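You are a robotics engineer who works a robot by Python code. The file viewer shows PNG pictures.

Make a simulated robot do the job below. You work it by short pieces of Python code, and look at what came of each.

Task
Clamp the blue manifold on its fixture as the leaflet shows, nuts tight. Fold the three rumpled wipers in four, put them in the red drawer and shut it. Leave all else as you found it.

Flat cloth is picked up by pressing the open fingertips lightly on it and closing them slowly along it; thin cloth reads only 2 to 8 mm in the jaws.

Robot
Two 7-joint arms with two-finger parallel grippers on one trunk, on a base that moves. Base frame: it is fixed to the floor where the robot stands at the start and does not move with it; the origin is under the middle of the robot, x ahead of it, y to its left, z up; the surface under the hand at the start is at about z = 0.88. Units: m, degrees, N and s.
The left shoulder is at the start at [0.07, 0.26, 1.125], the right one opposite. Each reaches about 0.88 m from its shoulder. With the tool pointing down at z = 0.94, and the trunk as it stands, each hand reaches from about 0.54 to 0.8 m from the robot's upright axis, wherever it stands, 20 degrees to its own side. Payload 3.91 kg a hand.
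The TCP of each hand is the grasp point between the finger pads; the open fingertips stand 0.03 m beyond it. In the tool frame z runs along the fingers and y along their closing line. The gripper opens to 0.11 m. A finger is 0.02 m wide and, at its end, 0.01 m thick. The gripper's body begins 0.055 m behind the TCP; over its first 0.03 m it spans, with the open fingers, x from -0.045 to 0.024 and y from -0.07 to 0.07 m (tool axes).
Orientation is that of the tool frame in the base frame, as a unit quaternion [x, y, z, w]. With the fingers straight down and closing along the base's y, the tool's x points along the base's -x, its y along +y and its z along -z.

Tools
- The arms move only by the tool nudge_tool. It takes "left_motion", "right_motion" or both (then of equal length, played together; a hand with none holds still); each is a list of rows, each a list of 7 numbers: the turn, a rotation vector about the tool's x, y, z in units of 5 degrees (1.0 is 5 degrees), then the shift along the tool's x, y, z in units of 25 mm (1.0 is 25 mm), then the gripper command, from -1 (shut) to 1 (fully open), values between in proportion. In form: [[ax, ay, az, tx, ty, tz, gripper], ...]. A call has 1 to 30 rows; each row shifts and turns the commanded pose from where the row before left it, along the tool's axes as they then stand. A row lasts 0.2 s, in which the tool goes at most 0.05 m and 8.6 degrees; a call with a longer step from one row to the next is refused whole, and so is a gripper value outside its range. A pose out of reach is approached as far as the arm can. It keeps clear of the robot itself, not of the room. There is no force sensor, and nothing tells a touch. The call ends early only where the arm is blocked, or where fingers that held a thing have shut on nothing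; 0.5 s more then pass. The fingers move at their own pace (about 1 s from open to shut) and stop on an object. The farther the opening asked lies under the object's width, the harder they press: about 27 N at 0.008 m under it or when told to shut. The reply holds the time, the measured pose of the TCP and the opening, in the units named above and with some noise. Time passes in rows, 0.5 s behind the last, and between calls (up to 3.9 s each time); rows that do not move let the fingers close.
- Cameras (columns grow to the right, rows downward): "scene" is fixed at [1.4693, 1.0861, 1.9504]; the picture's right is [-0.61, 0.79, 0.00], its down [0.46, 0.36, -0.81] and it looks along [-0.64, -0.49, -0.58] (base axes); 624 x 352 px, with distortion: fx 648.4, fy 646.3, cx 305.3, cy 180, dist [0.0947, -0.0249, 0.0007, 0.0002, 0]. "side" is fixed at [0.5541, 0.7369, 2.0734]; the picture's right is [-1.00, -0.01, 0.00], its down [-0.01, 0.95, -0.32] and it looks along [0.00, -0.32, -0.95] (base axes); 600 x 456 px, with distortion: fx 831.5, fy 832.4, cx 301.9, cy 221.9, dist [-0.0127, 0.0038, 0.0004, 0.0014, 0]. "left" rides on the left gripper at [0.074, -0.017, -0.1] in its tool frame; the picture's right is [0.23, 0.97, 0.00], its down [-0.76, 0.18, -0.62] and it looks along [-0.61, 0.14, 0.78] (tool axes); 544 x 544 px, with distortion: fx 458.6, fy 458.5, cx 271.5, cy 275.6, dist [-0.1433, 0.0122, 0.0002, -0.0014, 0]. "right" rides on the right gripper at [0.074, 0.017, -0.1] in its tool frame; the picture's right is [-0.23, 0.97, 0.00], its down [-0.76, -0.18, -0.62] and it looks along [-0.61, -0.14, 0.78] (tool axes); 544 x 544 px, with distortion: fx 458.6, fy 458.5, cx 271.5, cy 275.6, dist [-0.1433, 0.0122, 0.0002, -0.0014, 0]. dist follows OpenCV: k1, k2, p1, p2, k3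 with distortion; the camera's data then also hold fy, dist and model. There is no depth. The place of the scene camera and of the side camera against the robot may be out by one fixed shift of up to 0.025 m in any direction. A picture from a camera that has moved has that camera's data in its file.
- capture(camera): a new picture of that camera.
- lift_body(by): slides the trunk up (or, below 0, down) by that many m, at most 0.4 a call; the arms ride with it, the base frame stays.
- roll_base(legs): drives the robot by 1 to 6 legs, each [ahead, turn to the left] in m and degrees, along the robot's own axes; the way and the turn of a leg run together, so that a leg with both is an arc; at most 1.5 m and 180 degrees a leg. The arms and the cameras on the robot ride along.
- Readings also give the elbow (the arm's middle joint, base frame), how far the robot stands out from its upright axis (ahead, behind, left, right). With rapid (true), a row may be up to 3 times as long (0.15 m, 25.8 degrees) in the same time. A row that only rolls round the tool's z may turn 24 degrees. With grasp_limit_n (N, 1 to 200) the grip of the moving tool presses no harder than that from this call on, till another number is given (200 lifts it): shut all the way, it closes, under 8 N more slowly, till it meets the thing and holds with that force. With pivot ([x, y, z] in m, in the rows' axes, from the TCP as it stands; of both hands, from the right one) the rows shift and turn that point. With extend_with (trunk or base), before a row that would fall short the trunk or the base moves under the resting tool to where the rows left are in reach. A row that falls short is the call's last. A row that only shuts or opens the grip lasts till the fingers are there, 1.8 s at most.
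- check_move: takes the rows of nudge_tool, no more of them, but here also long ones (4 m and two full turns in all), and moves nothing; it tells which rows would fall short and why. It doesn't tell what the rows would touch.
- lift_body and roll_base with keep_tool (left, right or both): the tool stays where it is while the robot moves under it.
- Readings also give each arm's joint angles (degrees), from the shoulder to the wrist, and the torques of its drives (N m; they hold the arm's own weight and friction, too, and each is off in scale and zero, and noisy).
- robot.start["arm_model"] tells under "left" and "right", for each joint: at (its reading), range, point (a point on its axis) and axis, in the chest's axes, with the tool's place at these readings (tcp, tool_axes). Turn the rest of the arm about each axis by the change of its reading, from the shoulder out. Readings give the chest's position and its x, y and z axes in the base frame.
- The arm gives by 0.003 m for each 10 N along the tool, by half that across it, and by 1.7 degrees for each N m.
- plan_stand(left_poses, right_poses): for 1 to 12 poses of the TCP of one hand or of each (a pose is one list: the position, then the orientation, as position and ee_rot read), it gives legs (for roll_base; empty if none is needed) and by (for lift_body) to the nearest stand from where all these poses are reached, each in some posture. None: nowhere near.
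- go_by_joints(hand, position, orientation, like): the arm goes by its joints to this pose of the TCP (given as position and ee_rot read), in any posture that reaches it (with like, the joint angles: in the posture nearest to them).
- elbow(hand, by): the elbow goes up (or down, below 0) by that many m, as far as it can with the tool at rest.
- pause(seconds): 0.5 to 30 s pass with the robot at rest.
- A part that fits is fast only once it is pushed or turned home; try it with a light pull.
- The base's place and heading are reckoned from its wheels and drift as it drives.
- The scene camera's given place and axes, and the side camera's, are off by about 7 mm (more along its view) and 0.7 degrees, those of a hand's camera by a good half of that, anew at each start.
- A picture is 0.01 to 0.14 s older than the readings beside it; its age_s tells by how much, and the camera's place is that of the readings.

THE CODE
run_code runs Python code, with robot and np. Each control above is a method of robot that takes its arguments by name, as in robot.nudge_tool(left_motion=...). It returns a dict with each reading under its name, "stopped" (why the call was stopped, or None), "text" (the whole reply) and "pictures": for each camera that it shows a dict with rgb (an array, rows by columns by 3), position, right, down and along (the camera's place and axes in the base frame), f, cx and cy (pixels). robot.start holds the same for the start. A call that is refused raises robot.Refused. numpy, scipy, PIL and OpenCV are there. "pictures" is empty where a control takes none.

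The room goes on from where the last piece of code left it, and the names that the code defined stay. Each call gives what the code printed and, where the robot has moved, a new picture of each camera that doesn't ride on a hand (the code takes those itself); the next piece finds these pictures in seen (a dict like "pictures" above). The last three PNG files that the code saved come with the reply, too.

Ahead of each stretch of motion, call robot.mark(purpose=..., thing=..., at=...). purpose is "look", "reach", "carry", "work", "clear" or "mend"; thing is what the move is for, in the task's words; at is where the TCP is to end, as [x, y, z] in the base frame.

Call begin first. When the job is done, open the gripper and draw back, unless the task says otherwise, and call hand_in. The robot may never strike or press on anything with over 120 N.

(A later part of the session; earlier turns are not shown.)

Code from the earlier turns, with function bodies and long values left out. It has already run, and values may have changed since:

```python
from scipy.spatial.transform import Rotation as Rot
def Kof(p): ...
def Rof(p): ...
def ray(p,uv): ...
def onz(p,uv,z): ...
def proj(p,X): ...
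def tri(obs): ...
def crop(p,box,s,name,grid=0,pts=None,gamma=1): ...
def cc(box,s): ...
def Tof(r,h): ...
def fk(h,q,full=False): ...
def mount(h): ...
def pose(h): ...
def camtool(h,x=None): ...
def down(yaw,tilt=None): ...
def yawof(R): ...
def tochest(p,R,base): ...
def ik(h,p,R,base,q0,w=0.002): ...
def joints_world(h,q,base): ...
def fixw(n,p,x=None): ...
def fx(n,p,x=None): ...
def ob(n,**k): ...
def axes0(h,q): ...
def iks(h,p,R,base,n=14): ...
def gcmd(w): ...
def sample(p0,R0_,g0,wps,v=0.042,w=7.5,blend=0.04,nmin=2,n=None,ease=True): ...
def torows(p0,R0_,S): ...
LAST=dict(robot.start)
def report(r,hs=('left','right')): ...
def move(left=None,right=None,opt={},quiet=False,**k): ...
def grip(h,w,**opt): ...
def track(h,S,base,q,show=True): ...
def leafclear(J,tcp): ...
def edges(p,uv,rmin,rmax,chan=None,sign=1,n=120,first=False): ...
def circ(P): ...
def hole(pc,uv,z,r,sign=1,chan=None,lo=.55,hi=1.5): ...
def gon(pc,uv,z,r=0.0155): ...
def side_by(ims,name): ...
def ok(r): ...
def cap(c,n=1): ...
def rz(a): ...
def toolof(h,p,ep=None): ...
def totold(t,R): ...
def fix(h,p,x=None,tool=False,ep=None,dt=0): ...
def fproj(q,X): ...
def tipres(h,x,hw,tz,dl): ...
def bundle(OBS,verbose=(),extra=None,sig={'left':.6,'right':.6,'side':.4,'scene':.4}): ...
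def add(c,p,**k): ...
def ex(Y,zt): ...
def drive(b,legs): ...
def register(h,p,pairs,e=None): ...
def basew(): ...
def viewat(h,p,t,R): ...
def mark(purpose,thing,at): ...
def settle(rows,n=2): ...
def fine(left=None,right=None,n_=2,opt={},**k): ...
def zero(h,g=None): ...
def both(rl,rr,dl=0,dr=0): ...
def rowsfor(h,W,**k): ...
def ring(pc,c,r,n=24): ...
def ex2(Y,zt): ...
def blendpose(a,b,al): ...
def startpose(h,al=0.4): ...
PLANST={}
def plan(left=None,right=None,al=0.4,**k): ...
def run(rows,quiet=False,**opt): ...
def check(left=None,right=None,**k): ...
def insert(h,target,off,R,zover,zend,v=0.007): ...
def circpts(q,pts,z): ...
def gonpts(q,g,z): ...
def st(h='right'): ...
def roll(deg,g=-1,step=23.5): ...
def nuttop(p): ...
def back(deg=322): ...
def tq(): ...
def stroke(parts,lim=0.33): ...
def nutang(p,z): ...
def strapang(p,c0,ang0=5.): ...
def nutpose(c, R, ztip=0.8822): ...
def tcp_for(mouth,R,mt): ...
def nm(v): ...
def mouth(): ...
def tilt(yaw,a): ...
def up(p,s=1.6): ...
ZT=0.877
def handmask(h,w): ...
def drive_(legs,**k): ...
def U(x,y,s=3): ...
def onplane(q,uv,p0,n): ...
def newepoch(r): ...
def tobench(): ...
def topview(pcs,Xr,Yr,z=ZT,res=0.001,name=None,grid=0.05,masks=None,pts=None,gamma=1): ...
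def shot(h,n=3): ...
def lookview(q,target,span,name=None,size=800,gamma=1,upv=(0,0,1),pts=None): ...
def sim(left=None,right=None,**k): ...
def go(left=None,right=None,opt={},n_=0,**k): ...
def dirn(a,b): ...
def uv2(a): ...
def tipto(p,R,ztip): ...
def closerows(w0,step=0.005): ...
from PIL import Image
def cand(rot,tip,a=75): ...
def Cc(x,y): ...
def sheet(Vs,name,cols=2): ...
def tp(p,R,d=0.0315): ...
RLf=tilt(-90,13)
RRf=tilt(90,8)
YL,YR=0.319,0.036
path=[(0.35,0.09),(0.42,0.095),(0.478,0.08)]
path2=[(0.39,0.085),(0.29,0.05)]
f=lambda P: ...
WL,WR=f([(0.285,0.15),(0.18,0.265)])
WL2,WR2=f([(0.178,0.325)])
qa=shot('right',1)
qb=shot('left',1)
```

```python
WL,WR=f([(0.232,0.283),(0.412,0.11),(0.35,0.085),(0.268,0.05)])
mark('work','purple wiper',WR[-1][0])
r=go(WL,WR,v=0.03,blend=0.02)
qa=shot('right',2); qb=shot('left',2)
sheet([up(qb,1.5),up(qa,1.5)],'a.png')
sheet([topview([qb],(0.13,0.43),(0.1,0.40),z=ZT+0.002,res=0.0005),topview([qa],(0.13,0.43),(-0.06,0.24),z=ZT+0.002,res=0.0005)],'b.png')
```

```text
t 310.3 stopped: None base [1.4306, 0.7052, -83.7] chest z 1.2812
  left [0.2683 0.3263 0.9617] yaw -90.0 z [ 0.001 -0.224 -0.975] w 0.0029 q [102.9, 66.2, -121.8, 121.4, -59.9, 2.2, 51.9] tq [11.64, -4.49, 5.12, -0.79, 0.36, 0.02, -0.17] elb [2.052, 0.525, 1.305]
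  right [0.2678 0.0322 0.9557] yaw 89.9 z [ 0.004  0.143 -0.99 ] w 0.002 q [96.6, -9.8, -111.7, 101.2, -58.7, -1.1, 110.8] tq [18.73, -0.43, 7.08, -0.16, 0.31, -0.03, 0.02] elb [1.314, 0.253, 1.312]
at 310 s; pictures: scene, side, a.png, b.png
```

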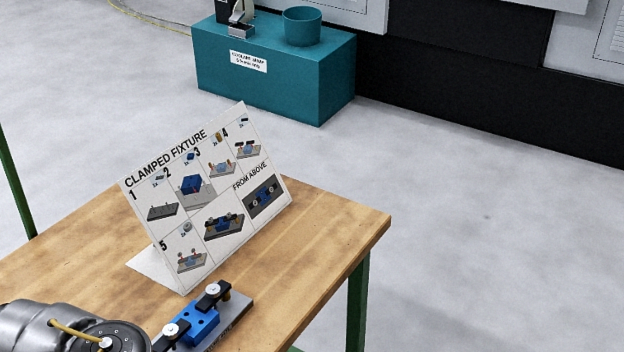

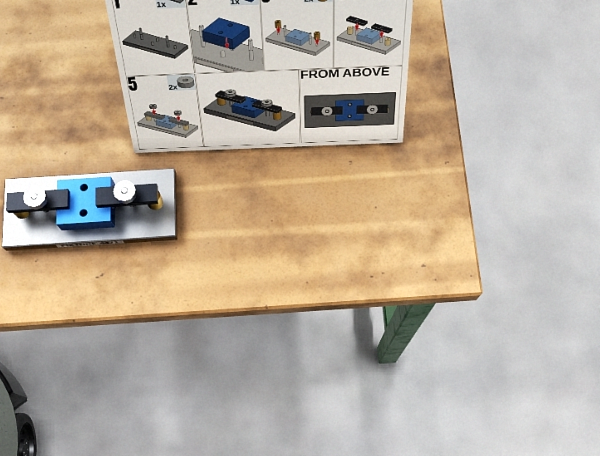

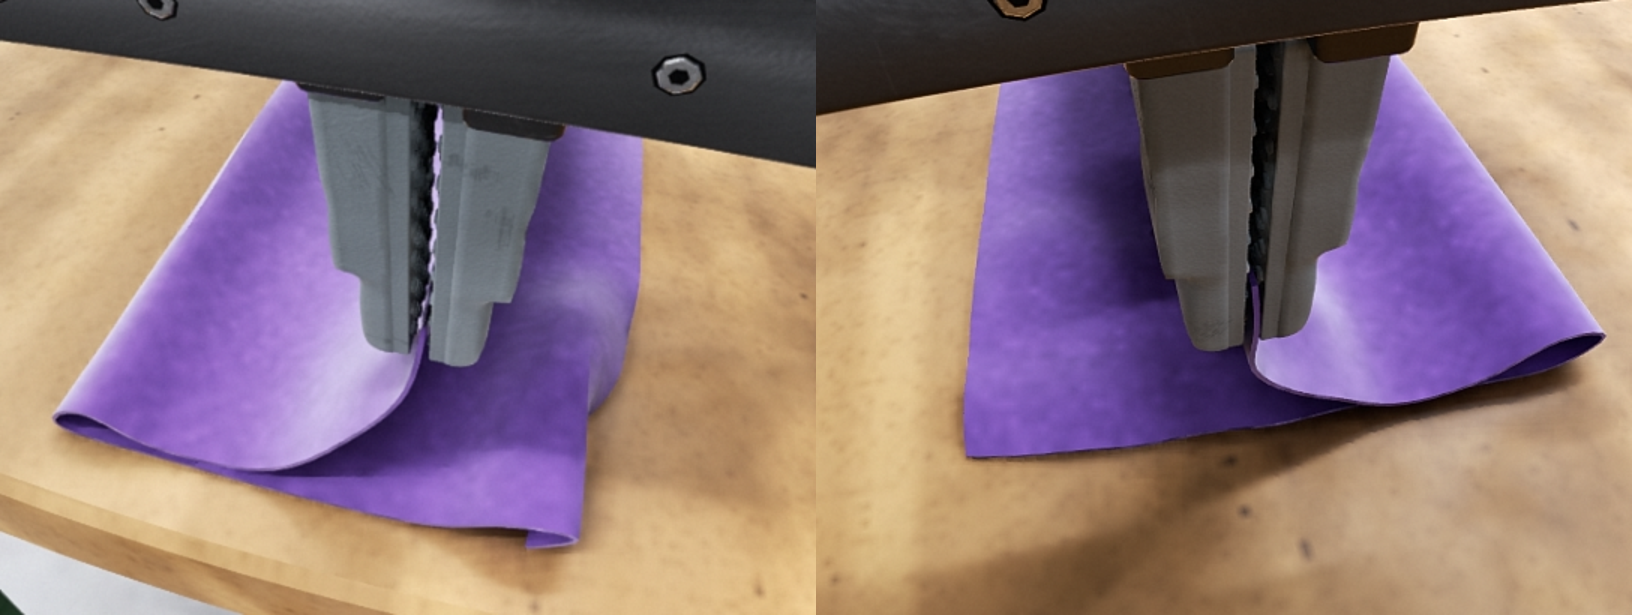

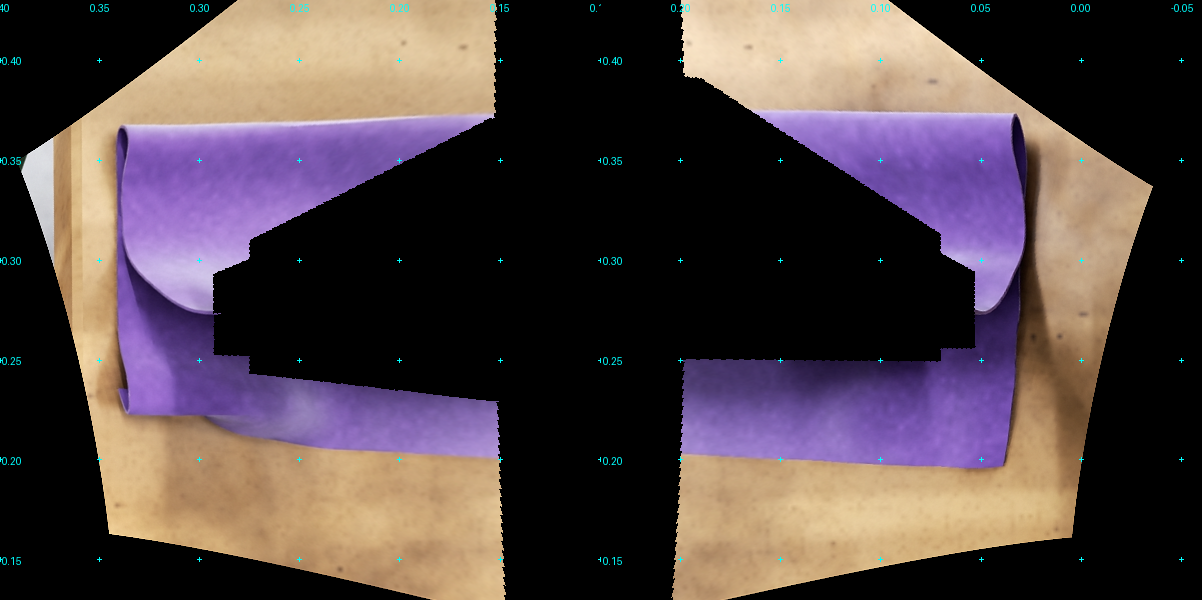

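```python
eL=tipto((0.216,0.330),RLf,ZT+0.008);eR=tipto((0.216,0.047),RRf,ZT+0.008)
mark('work','purple wiper',eR)
r=go([(eL+[0.012,0,0.012],RLf,0),(eL,RLf,0)],[(eR+[0.012,0,0.012],RRf,0),(eR,RRf,0)],v=0.018,blend=0.01)
mark('clear','purple wiper',eR+[0,0,0.05])
r=go([(eL+[0,0,0.004],RLf,0.03),(eL+[0,0,0.012],RLf,0.045),(eL+[0.02,0,0.07],RLf,0.045)],[(eR+[0,0,0.004],RRf,0.03),(eR+[0,0,0.012],RRf,0.045),(eR+[0.02,0,0.07],RRf,0.045)],v=0.012,blend=0.002) if False else None
def opnrows(w=0.04,up_=0.004): return [[0,0,0,0,0,-up_/0.025/3,gcmd(x)] for x in (0.02,w,w)]
run({'left':opnrows(),'right':opnrows()},quiet=True)
r=go([(eL+[0,0,0.03],RLf,0.04),(eL+[0.04,0,0.08],RLf,0.04)],[(eR+[0,0,0.03],RRf,0.04),(eR+[0.04,-0.01,0.08],RRf,0.04)],v=0.03,blend=0.02)
qa=shot('right',2); qb=shot('left',2)
sheet([up(qb,1.5),up(qa,1.5)],'a.png')
sheet([topview([qb],(0.13,0.43),(0.1,0.40),z=ZT+0.004,res=0.0005),topview([qa],(0.13,0.43),(-0.06,0.24),z=ZT+0.004,res=0.0005)],'b.png')
```

```text
t 312.0 stopped: None base [1.4306, 0.7052, -83.7] chest z 1.2803
  left [0.2163 0.3371 0.9181] yaw -90.0 z [ 0.001 -0.224 -0.975] w 0.0029 q [94.6, 72.4, -121.8, 125.8, -56.5, -5.8, 47.8] tq [9.88, -1.49, 4.88, 0.29, 0.13, 0.16, -0.14] elb [2.065, 0.562, 1.275]
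  right [0.2165 0.043  0.9189] yaw 89.9 z [ 0.005  0.145 -0.989] w 0.002 q [91.5, -14.2, -113.3, 104.6, -59.3, -8.5, 117.3] tq [15.64, -1.85, 5.85, 1.12, 0.38, 0.12, 0.06] elb [1.34, 0.263, 1.278]
t 314.8 stopped: None base [1.4306, 0.7052, -83.7] chest z 1.2793
  left [0.2567 0.3372 0.9983] yaw -89.9 z [ 0.001 -0.224 -0.975] w 0.0397 q [106.7, 70.4, -116.8, 124.9, -67.5, 6.2, 53.0] tq [10.51, -5.46, 5.48, -0.45, 0.3, -0.04, -0.16] elb [2.06, 0.552, 1.31]
  right [0.256  0.0327 0.9975] yaw 89.9 z [ 0.004  0.143 -0.99 ] w 0.04 q [101.6, -9.3, -107.5, 105.8, -60.9, 2.1, 115.6] tq [18.4, -0.23, 7.0, -0.84, 0.32, -0.22, 0.09] elb [1.311, 0.257, 1.344]
at 315 s; pictures: scene, side, a.png, b.png
```

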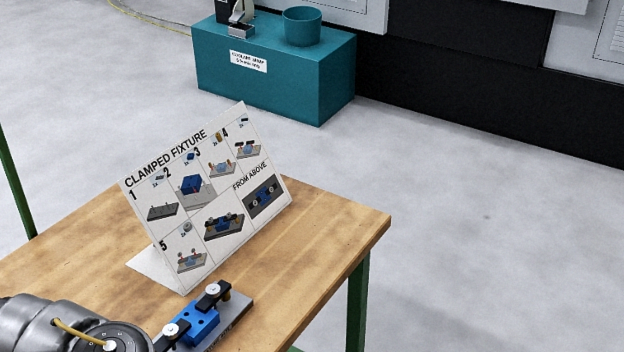

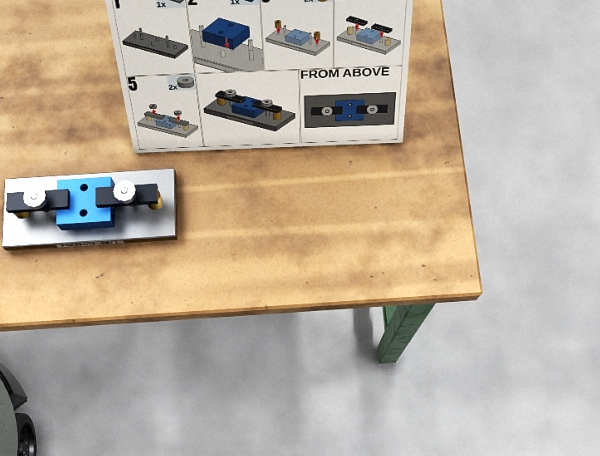

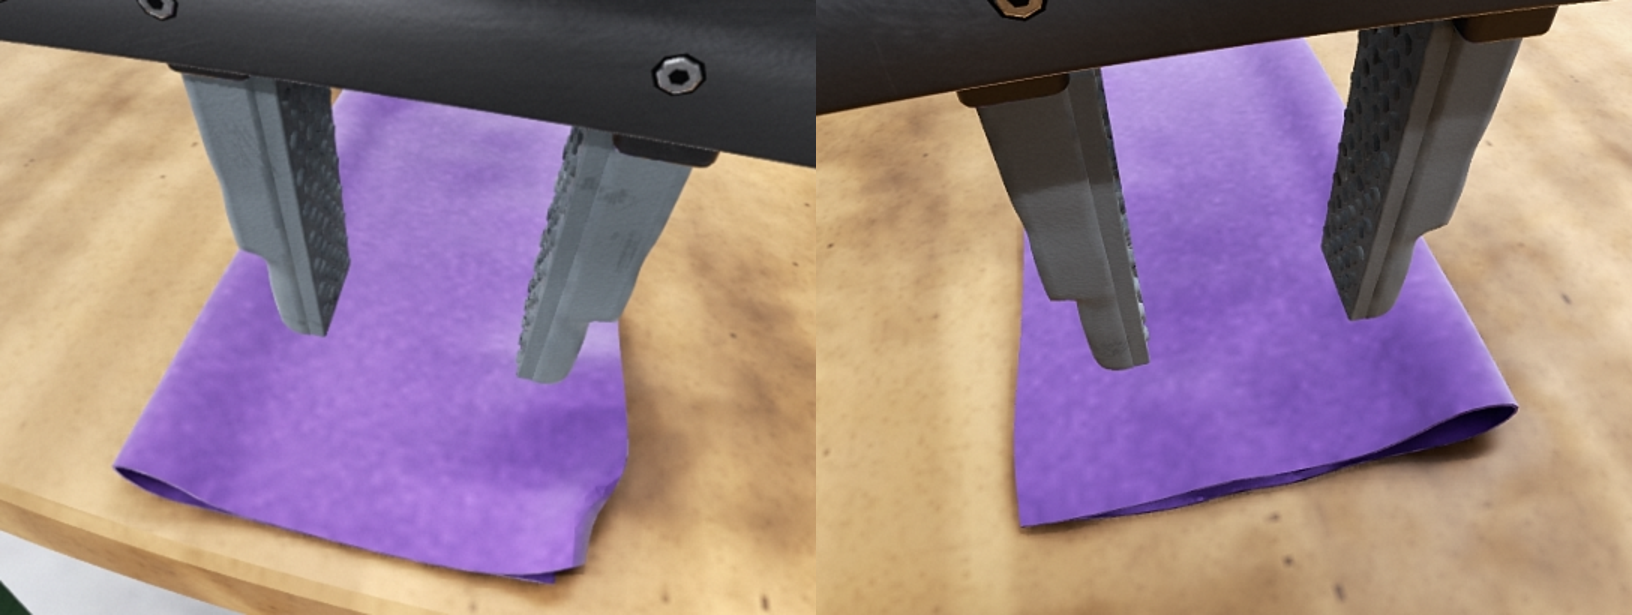

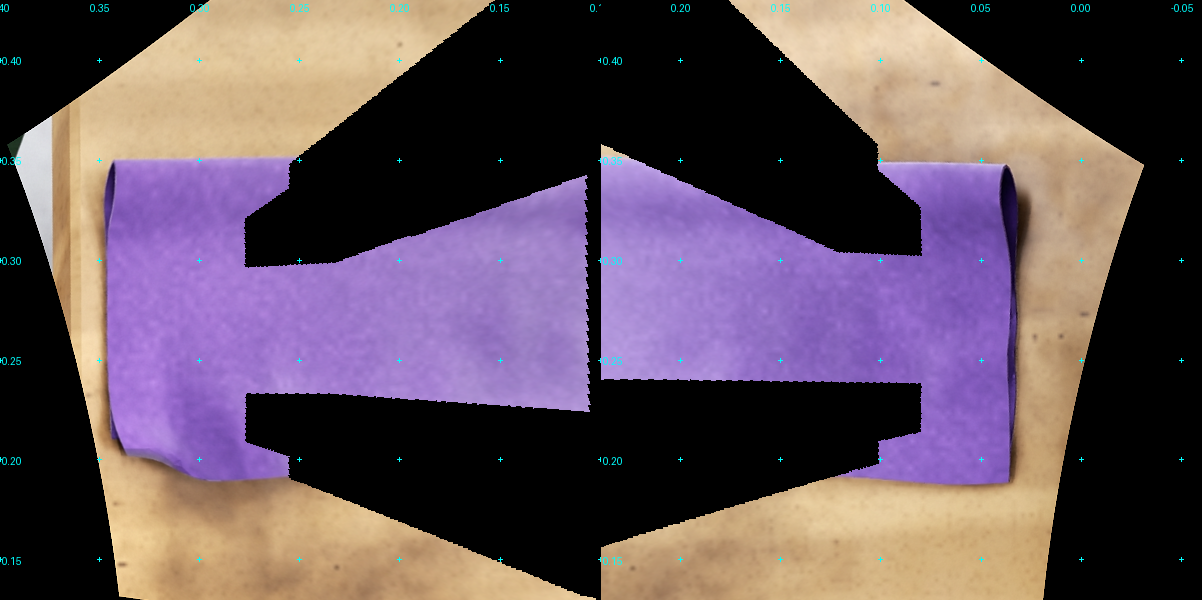

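```python
sheet([lookview(qb,(0.215,0.325,ZT),0.09,size=600,gamma=0.8),lookview(qa,(0.27,0.035,ZT),0.2,size=900,gamma=0.8)],'a.png')
```

```text
at 315 s; pictures: a.png
```

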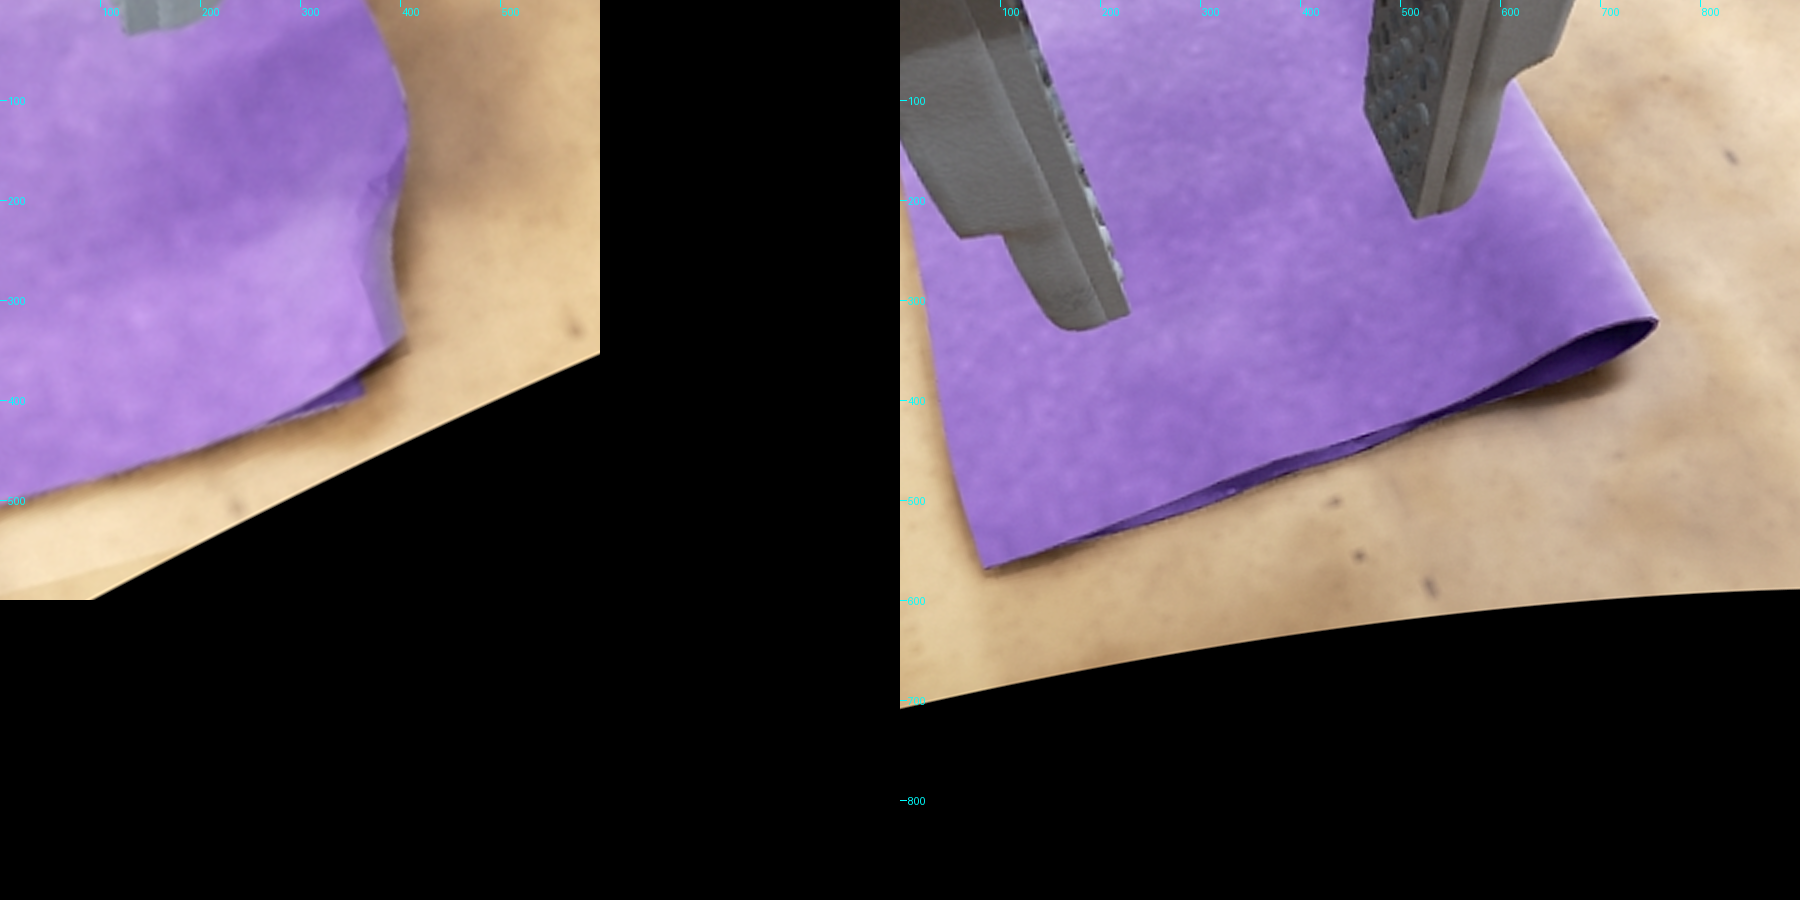

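```python
for X in (0.22,0.24,0.26,0.28,0.30): pass
def RX(a): return Rot.from_euler('x',a,degrees=True).as_matrix()
Rrw=tilt(75,25)
for yaw in (0,-179):
    R1=RX(5)@down(yaw);R2=RX(-15)@down(yaw)
    sim([(tp((0.262,0.05,ZT+0.05),R1),R1,0.04),(tp((0.262,0.05,ZT),R1),R1,0.04),(tp((0.262,0.17,ZT+0.12),R1),down(yaw),0),(tp((0.262,0.31,ZT+0.01),R2),R2,0)],[((0.33,-0.19,1.08),Rrw,0.04)])
    sim([(tp((0.262,0.05,ZT+0.05),R1),R1,0.04)])
```

```text
left 23 rows; end q [ 74.  68. -92. 118. -66.  -3. 136.] max err 7.12 elbow [0.1  0.55 1.23]
right 23 rows; end q [ 107.   38. -105.  126.  -54.    2.  105.] max err 0.00 elbow [ 0.25 -0.52  1.36]
left 14 rows; end q [ 84.  16. -97. 106. -84.  -2. 172.] max err 7.55 elbow [0.31 0.28 1.24]
left 23 rows; end q [  95.   66. -121.  119.  -54.   -1.  -41.] max err 0.00 elbow [0.12 0.54 1.28]
right 23 rows; end q [ 107.   38. -105.  126.  -54.    2.  105.] max err 0.00 elbow [ 0.25 -0.52  1.36]
left 14 rows; end q [  98.    8. -114.  121.  -71.   -3.   22.] max err 0.00 elbow [0.32 0.23 1.32]
at 315 s; pictures: none, as the robot has not moved
```

```python
R1=RX(5)@down(-179.5)
mark('reach','purple wiper',tp((0.262,0.047,ZT),R1))
r=go([(tp((0.262,0.10,ZT+0.08),R1),RX(4)@down(-160),0.04),(tp((0.262,0.047,ZT+0.035),R1),R1,0.04)],[((0.30,-0.12,1.06),tilt(82,18),0.04),((0.32,-0.20,1.08),Rrw,0.04)])
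qa=shot('right',2); qb=shot('left',2)
sheet([up(qb,1.5),up(qa,1.5)],'a.png')
topview([qb],(0.16,0.38),(-0.03,0.16),z=ZT+0.003,res=0.0003,name='b.png',grid=0.02);
```

```text
t 318.1 stopped: None base [1.4306, 0.7052, -83.7] chest z 1.2797
  left [0.2614 0.0439 0.9433] yaw -179.6 z [ 0.002  0.087 -0.996] w 0.0397 q [95.7, 6.9, -114.3, 119.4, -71.2, -4.6, 20.4] tq [18.51, -0.07, 5.51, -0.36, -0.35, -0.02, -0.07] elb [1.757, 0.29, 1.305]
  right [ 0.3195 -0.1996  1.0804] yaw 75.1 z [ 0.108  0.406 -0.908] w 0.04 q [107.2, 40.6, -105.3, 128.9, -54.6, 1.8, 104.6] tq [18.18, -4.38, 7.09, -1.32, 0.83, -0.2, 0.15] elb [0.991, 0.29, 1.363]
at 318 s; pictures: scene, side, a.png, b.png
```

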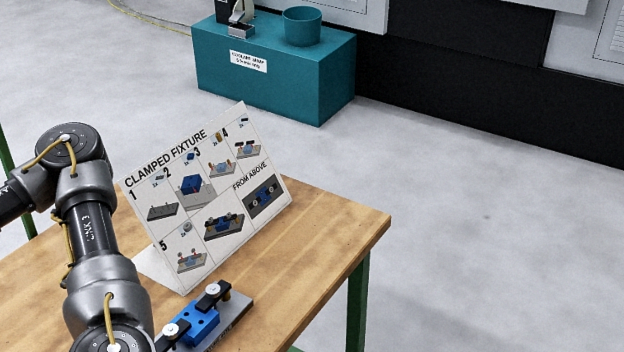

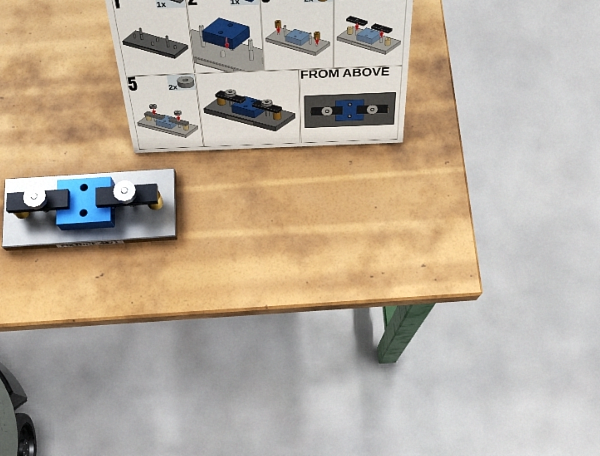

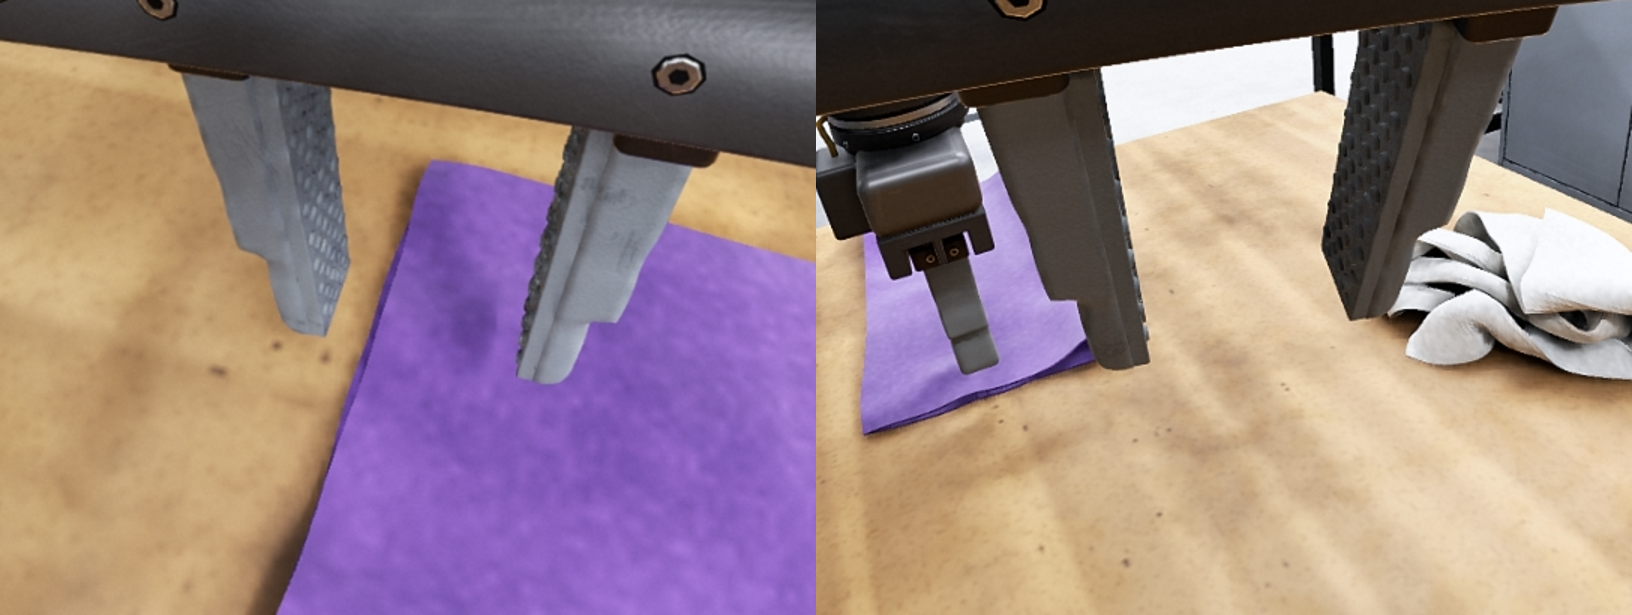

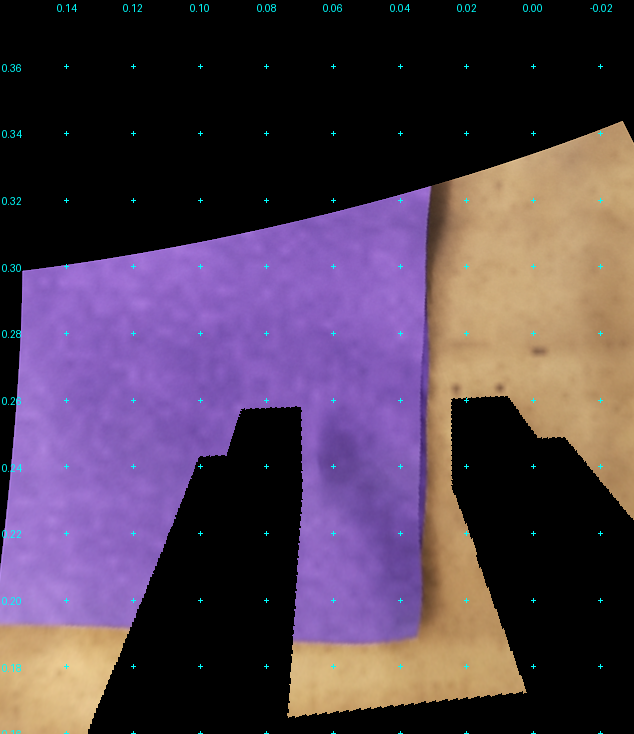

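```python
pp=tp((0.262,0.047,ZT+0.0012),R1)
mark('reach','purple wiper',pp)
r=go([(pp,R1,0.04)],v=0.014,n_=1);st('left')
run({'left':closerows(0.04)})
qa=shot('right',2); qb=shot('left',2)
sheet([lookview(qb,(0.262,0.047,ZT+0.01),0.11,size=700,gamma=0.8),lookview(qa,(0.262,0.047,ZT+0.01),0.16,size=700,gamma=0.8)],'a.png')
```

```text
t 319.8 stopped: None base [1.4306, 0.7052, -83.7] chest z 1.2786
  left [0.2617 0.0438 0.912 ] yaw -179.5 z [ 0.004  0.082 -0.997] w 0.0394 q [92.5, 6.3, -117.1, 116.6, -69.2, -8.0, 18.2] tq [16.21, -0.83, 4.44, -0.27, 0.26, -0.23, -0.14] elb [1.754, 0.289, 1.281]
  meas z 0.9120 cmd z 0.9096  xy err [-0.0003 -0.0004]  yaw lag 0.0
t 322.9 stopped: None base [1.4306, 0.7052, -83.7] chest z 1.2785
  left [0.2608 0.0428 0.9132] yaw -179.6 z [ 0.005  0.083 -0.997] w 0.0087 q [92.6, 6.3, -117.0, 116.8, -69.3, -8.0, 18.4] tq [15.04, -0.25, 2.52, -0.62, -0.44, -0.2, -0.14] elb [1.754, 0.288, 1.282]
at 323 s; pictures: scene, side, a.png
```

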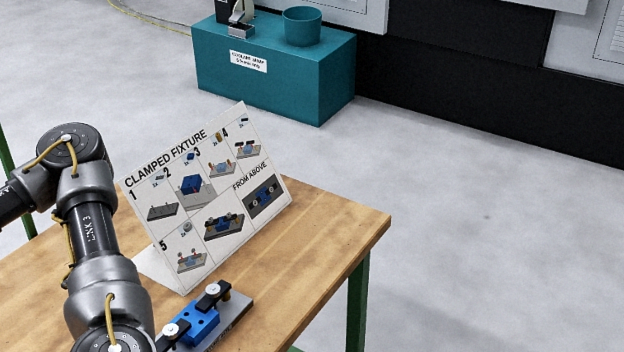

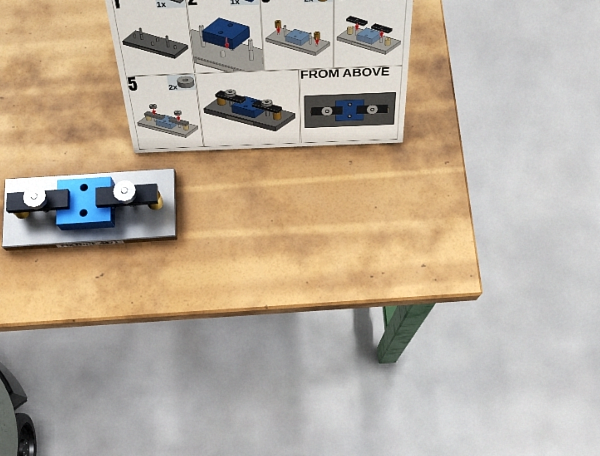

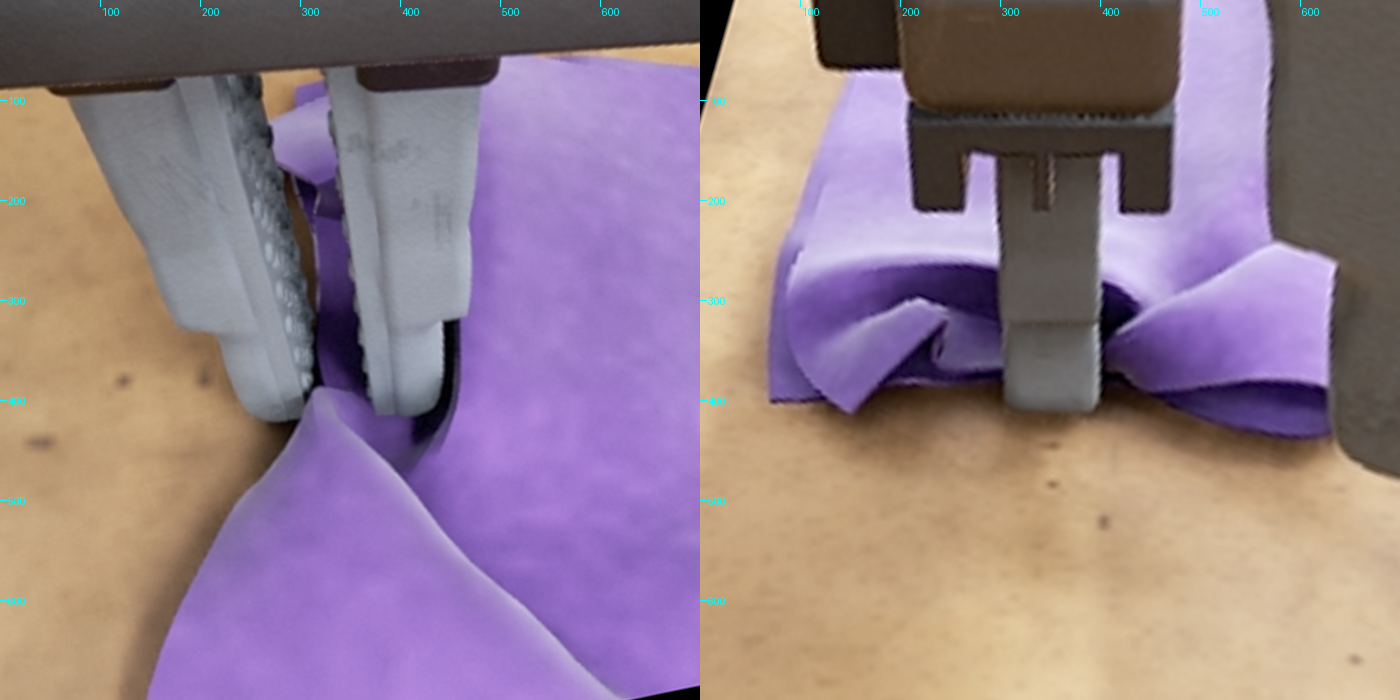

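```python
qa=shot('right',4); qb=shot('left',4)
sheet([lookview(qb,(0.262,0.047,ZT+0.008),0.06,size=800,gamma=0.55),lookview(qa,(0.25,0.047,ZT+0.01),0.12,size=800,gamma=0.6)],'a.png')
sheet([up(qb,1.5),up(qa,1.5)],'b.png');print(LAST['left_grip_width'])
```

```text
0.0087
at 323 s; pictures: a.png, b.png
```

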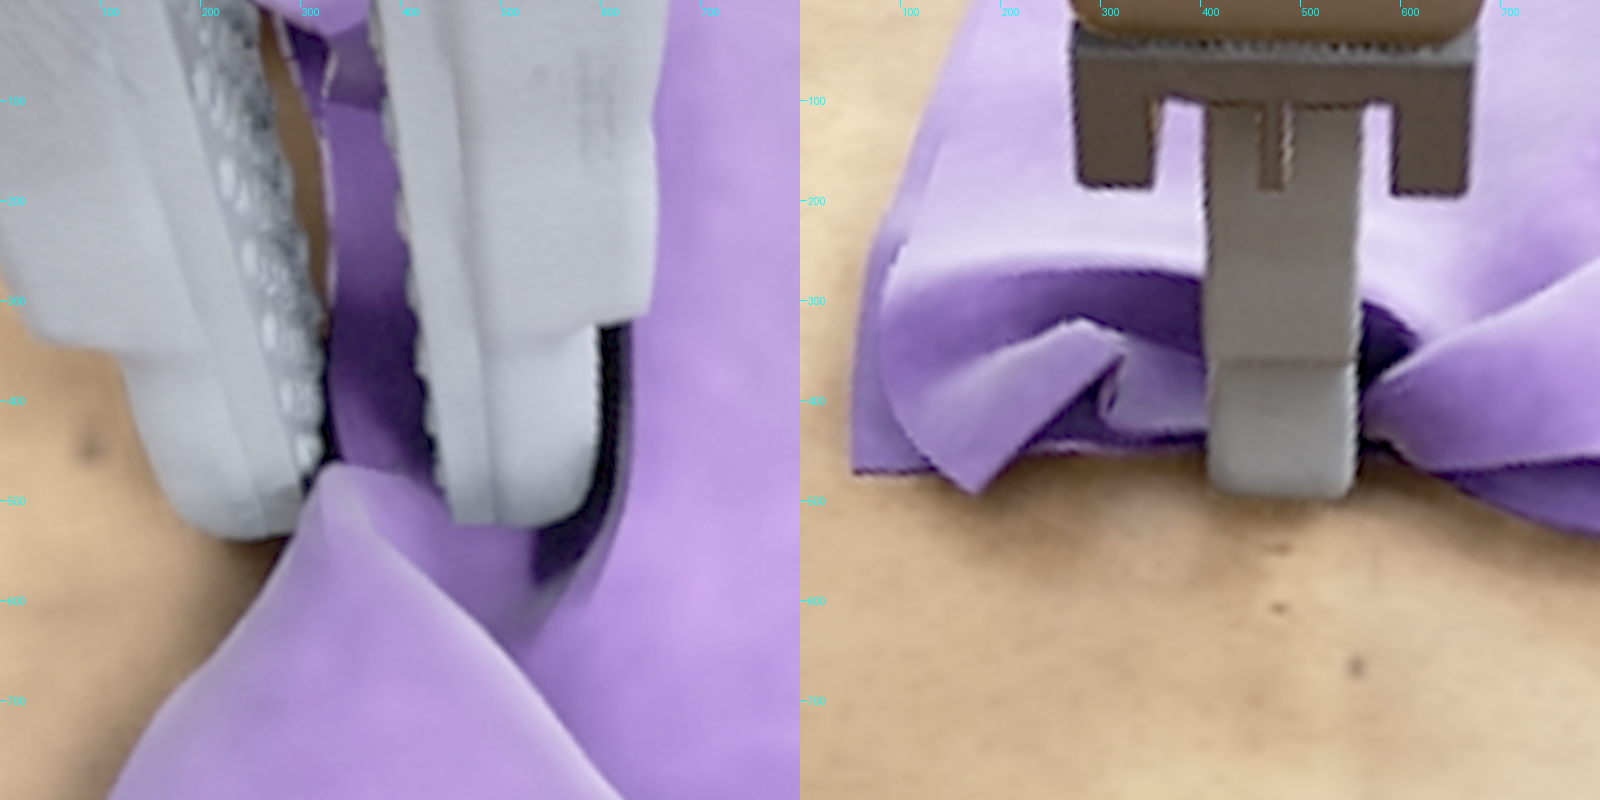

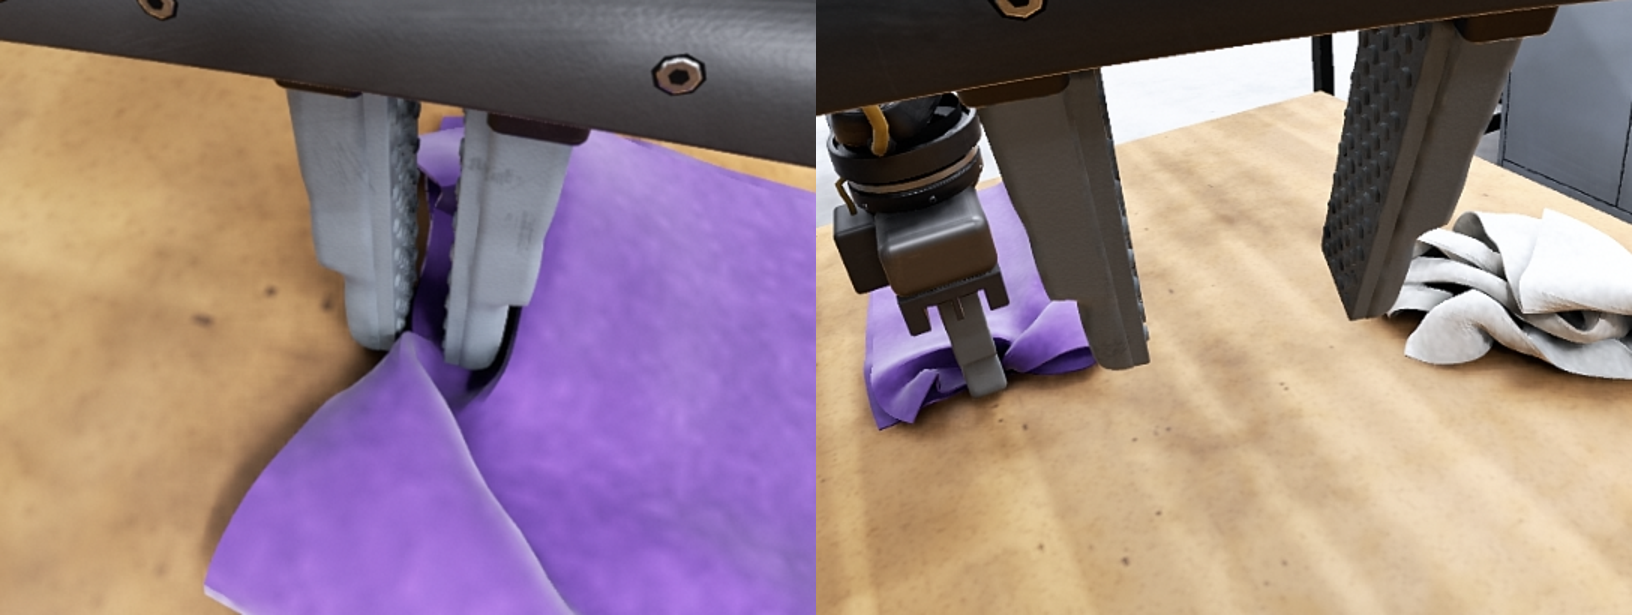

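```python
mark('work','purple wiper',pp+[0,0.01,0.05])
r=go([(pp+[0,0.0,0.02],R1,0),(pp+[0,0.005,0.05],R1,0)],v=0.014,al=0)
qa=shot('right',2); qb=shot('left',2)
sheet([lookview(qb,(0.262,0.05,ZT+0.05),0.12,size=800,gamma=0.7),lookview(qa,(0.26,0.05,ZT+0.03),0.2,size=800,gamma=0.7)],'a.png')
```

```text
t 324.5 stopped: None base [1.4306, 0.7052, -83.7] chest z 1.2785
  left [0.2614 0.0495 0.9601] yaw -179.6 z [ 0.003  0.082 -0.997] w 0.0029 q [98.1, 8.2, -113.2, 121.7, -71.4, -2.8, 21.1] tq [18.06, -0.11, 5.23, -0.55, -0.28, 0.01, -0.16] elb [1.766, 0.293, 1.32]
at 325 s; pictures: scene, side, a.png
```

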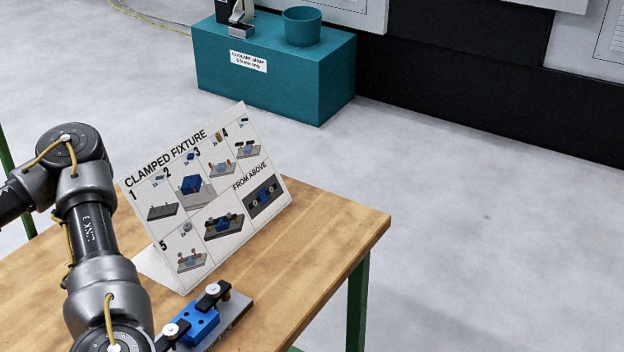

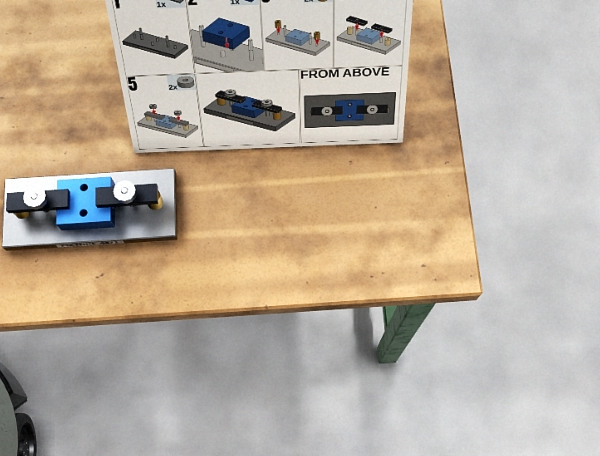

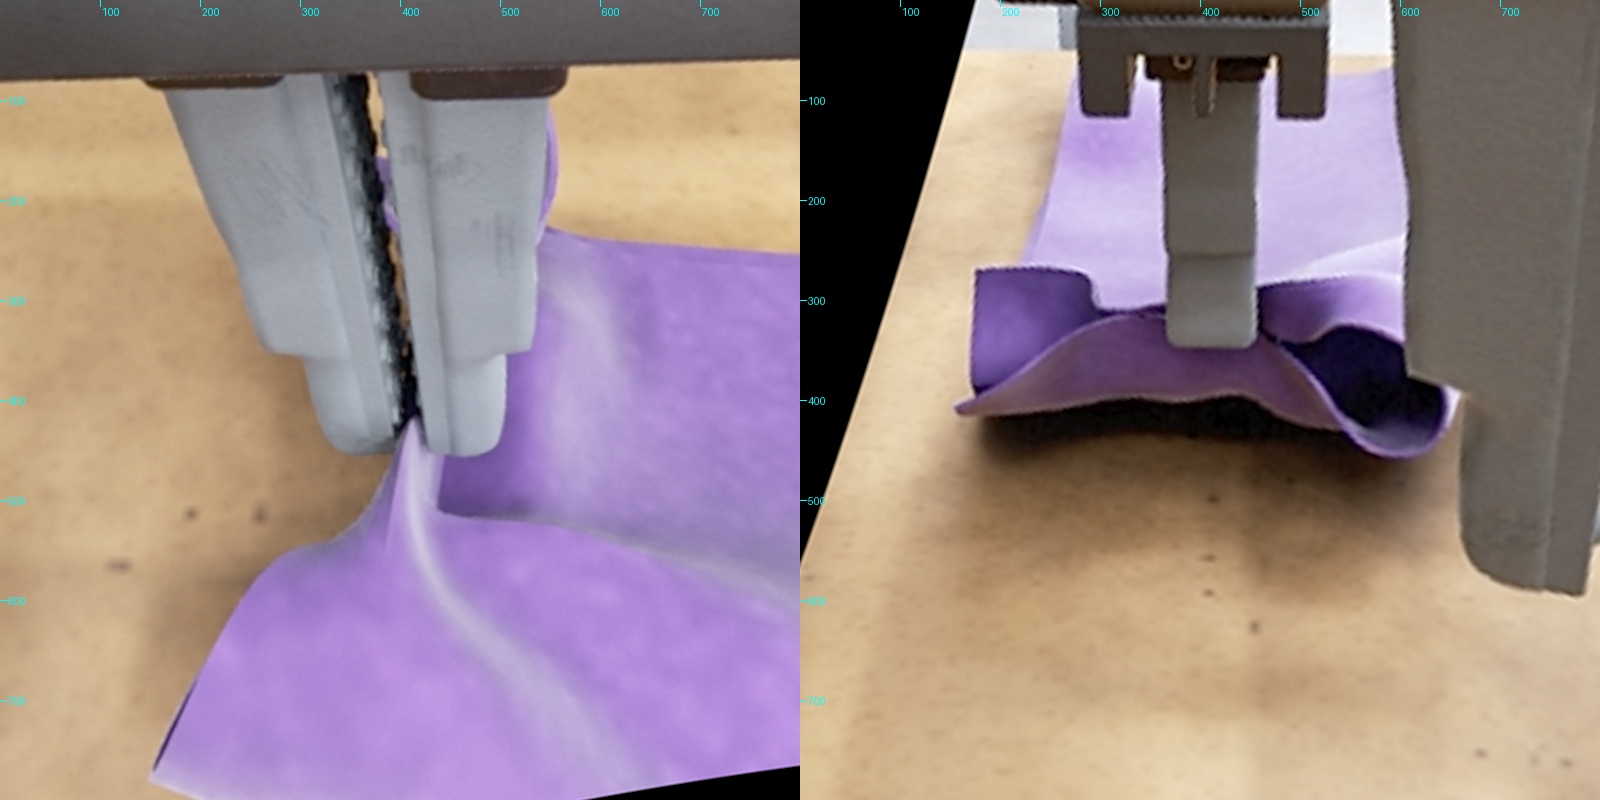

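```python
Ra=RX(-5)@down(-179.5);Rb=RX(-15)@down(-179.5)
W=[(tp((0.262,0.09,ZT+0.10),R1),down(-179.5),0),(tp((0.262,0.18,ZT+0.122),Ra),Ra,0),(tp((0.262,0.27,ZT+0.085),Rb),Rb,0)]
mark('work','purple wiper',W[-1][0])
r=go(W,v=0.026,blend=0.04)
qa=shot('right',2); qb=shot('left',2)
sheet([up(qb,1.5),lookview(qa,(0.265,0.25,ZT+0.04),0.3,size=800,gamma=0.7)],'a.png')
topview([qb],(0.14,0.40),(0.15,0.41),z=ZT+0.003,res=0.0004,name='b.png',grid=0.02);
```

```text
t 327.4 stopped: None base [1.4306, 0.7052, -83.7] chest z 1.2786
  left [0.2613 0.2779 0.9921] yaw -179.6 z [ 0.002 -0.252 -0.968] w 0.0029 q [102.8, 63.2, -114.6, 128.6, -63.1, 3.1, -26.5] tq [11.88, -3.55, 5.16, -0.28, 0.46, -0.05, -0.1] elb [2.043, 0.507, 1.31]
at 328 s; pictures: scene, side, a.png, b.png
```

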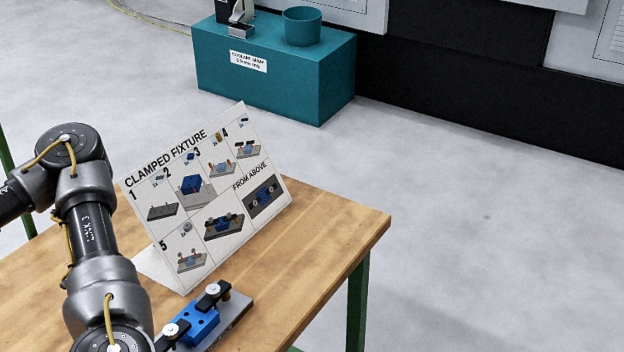

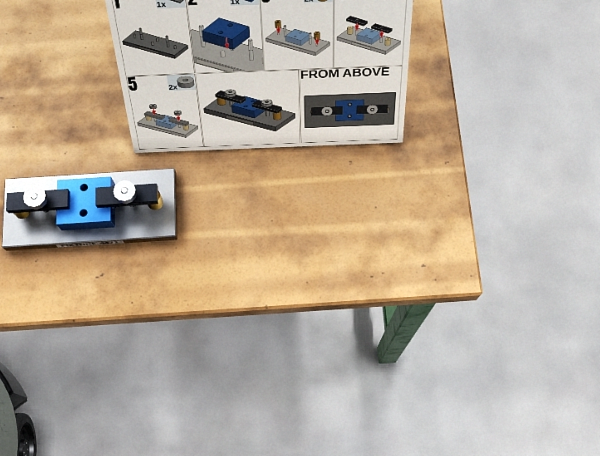

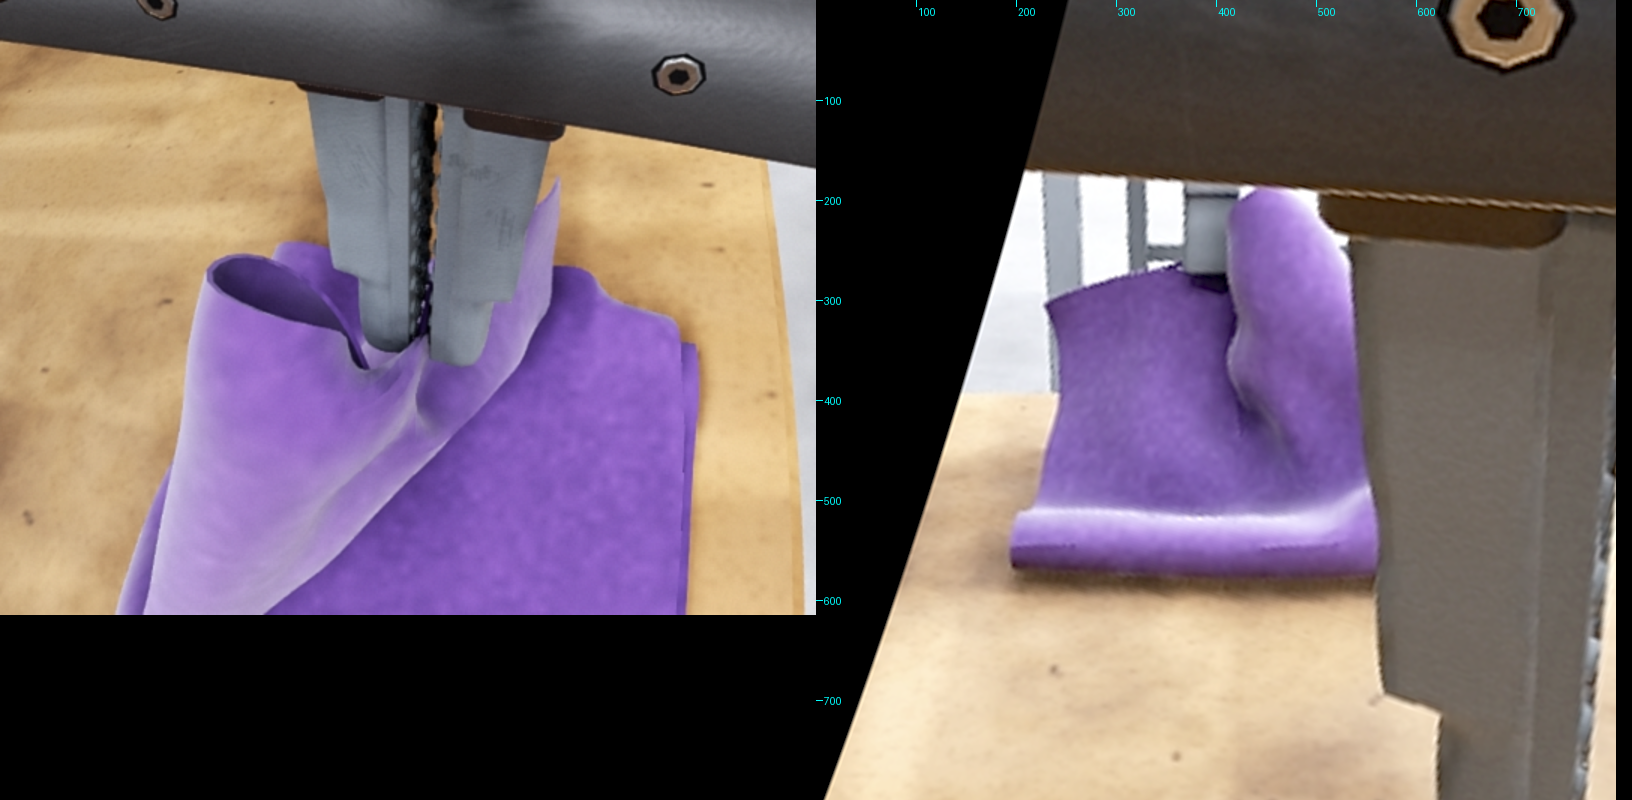

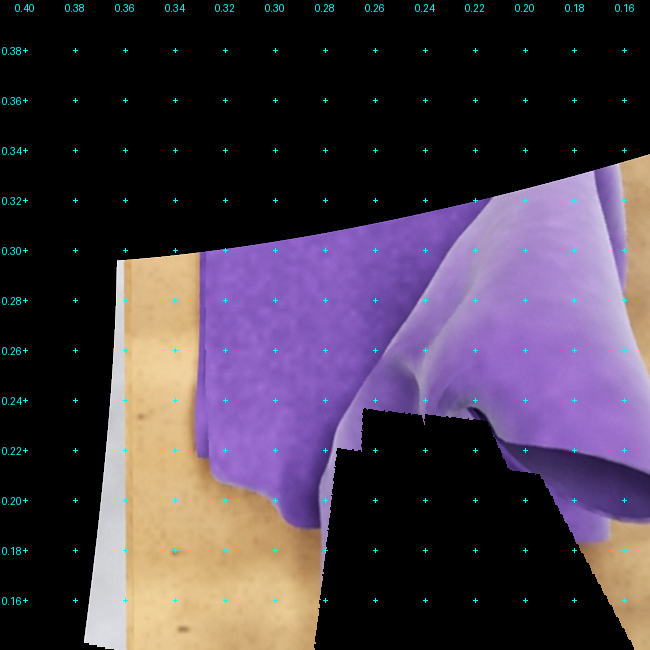

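```python
Rc=RX(-50)@down(-179.5)
W=[(tp((0.262,0.300,ZT+0.06),RX(-38)@down(-179.5)),RX(-38)@down(-179.5),0),(tp((0.262,0.316,ZT+0.026),Rc),Rc,0)]
sim(W)
mark('work','purple wiper',W[-1][0])
r=go(W,v=0.02,w=6,blend=0.02)
qa=shot('right',2); qb=shot('left',2)
sheet([up(qb,1.5),lookview(qa,(0.265,0.25,ZT+0.02),0.3,size=800,gamma=0.7)],'a.png')
```

```text
left 7 rows; end q [  84.   75. -119.  100.  -34.   38.  -61.] max err 0.00 elbow [0.06 0.57 1.25]
t 330.1 stopped: None base [1.4306, 0.7052, -83.7] chest z 1.2786
  left [0.2622 0.3396 0.9228] yaw -179.6 z [-0.001 -0.769 -0.64 ] w 0.0029 q [82.4, 75.5, -117.2, 100.1, -34.4, 38.4, -60.7] tq [9.58, 0.99, 5.66, -0.4, 0.74, 0.67, -0.11] elb [2.069, 0.585, 1.249]
at 330 s; pictures: scene, side, a.png
```

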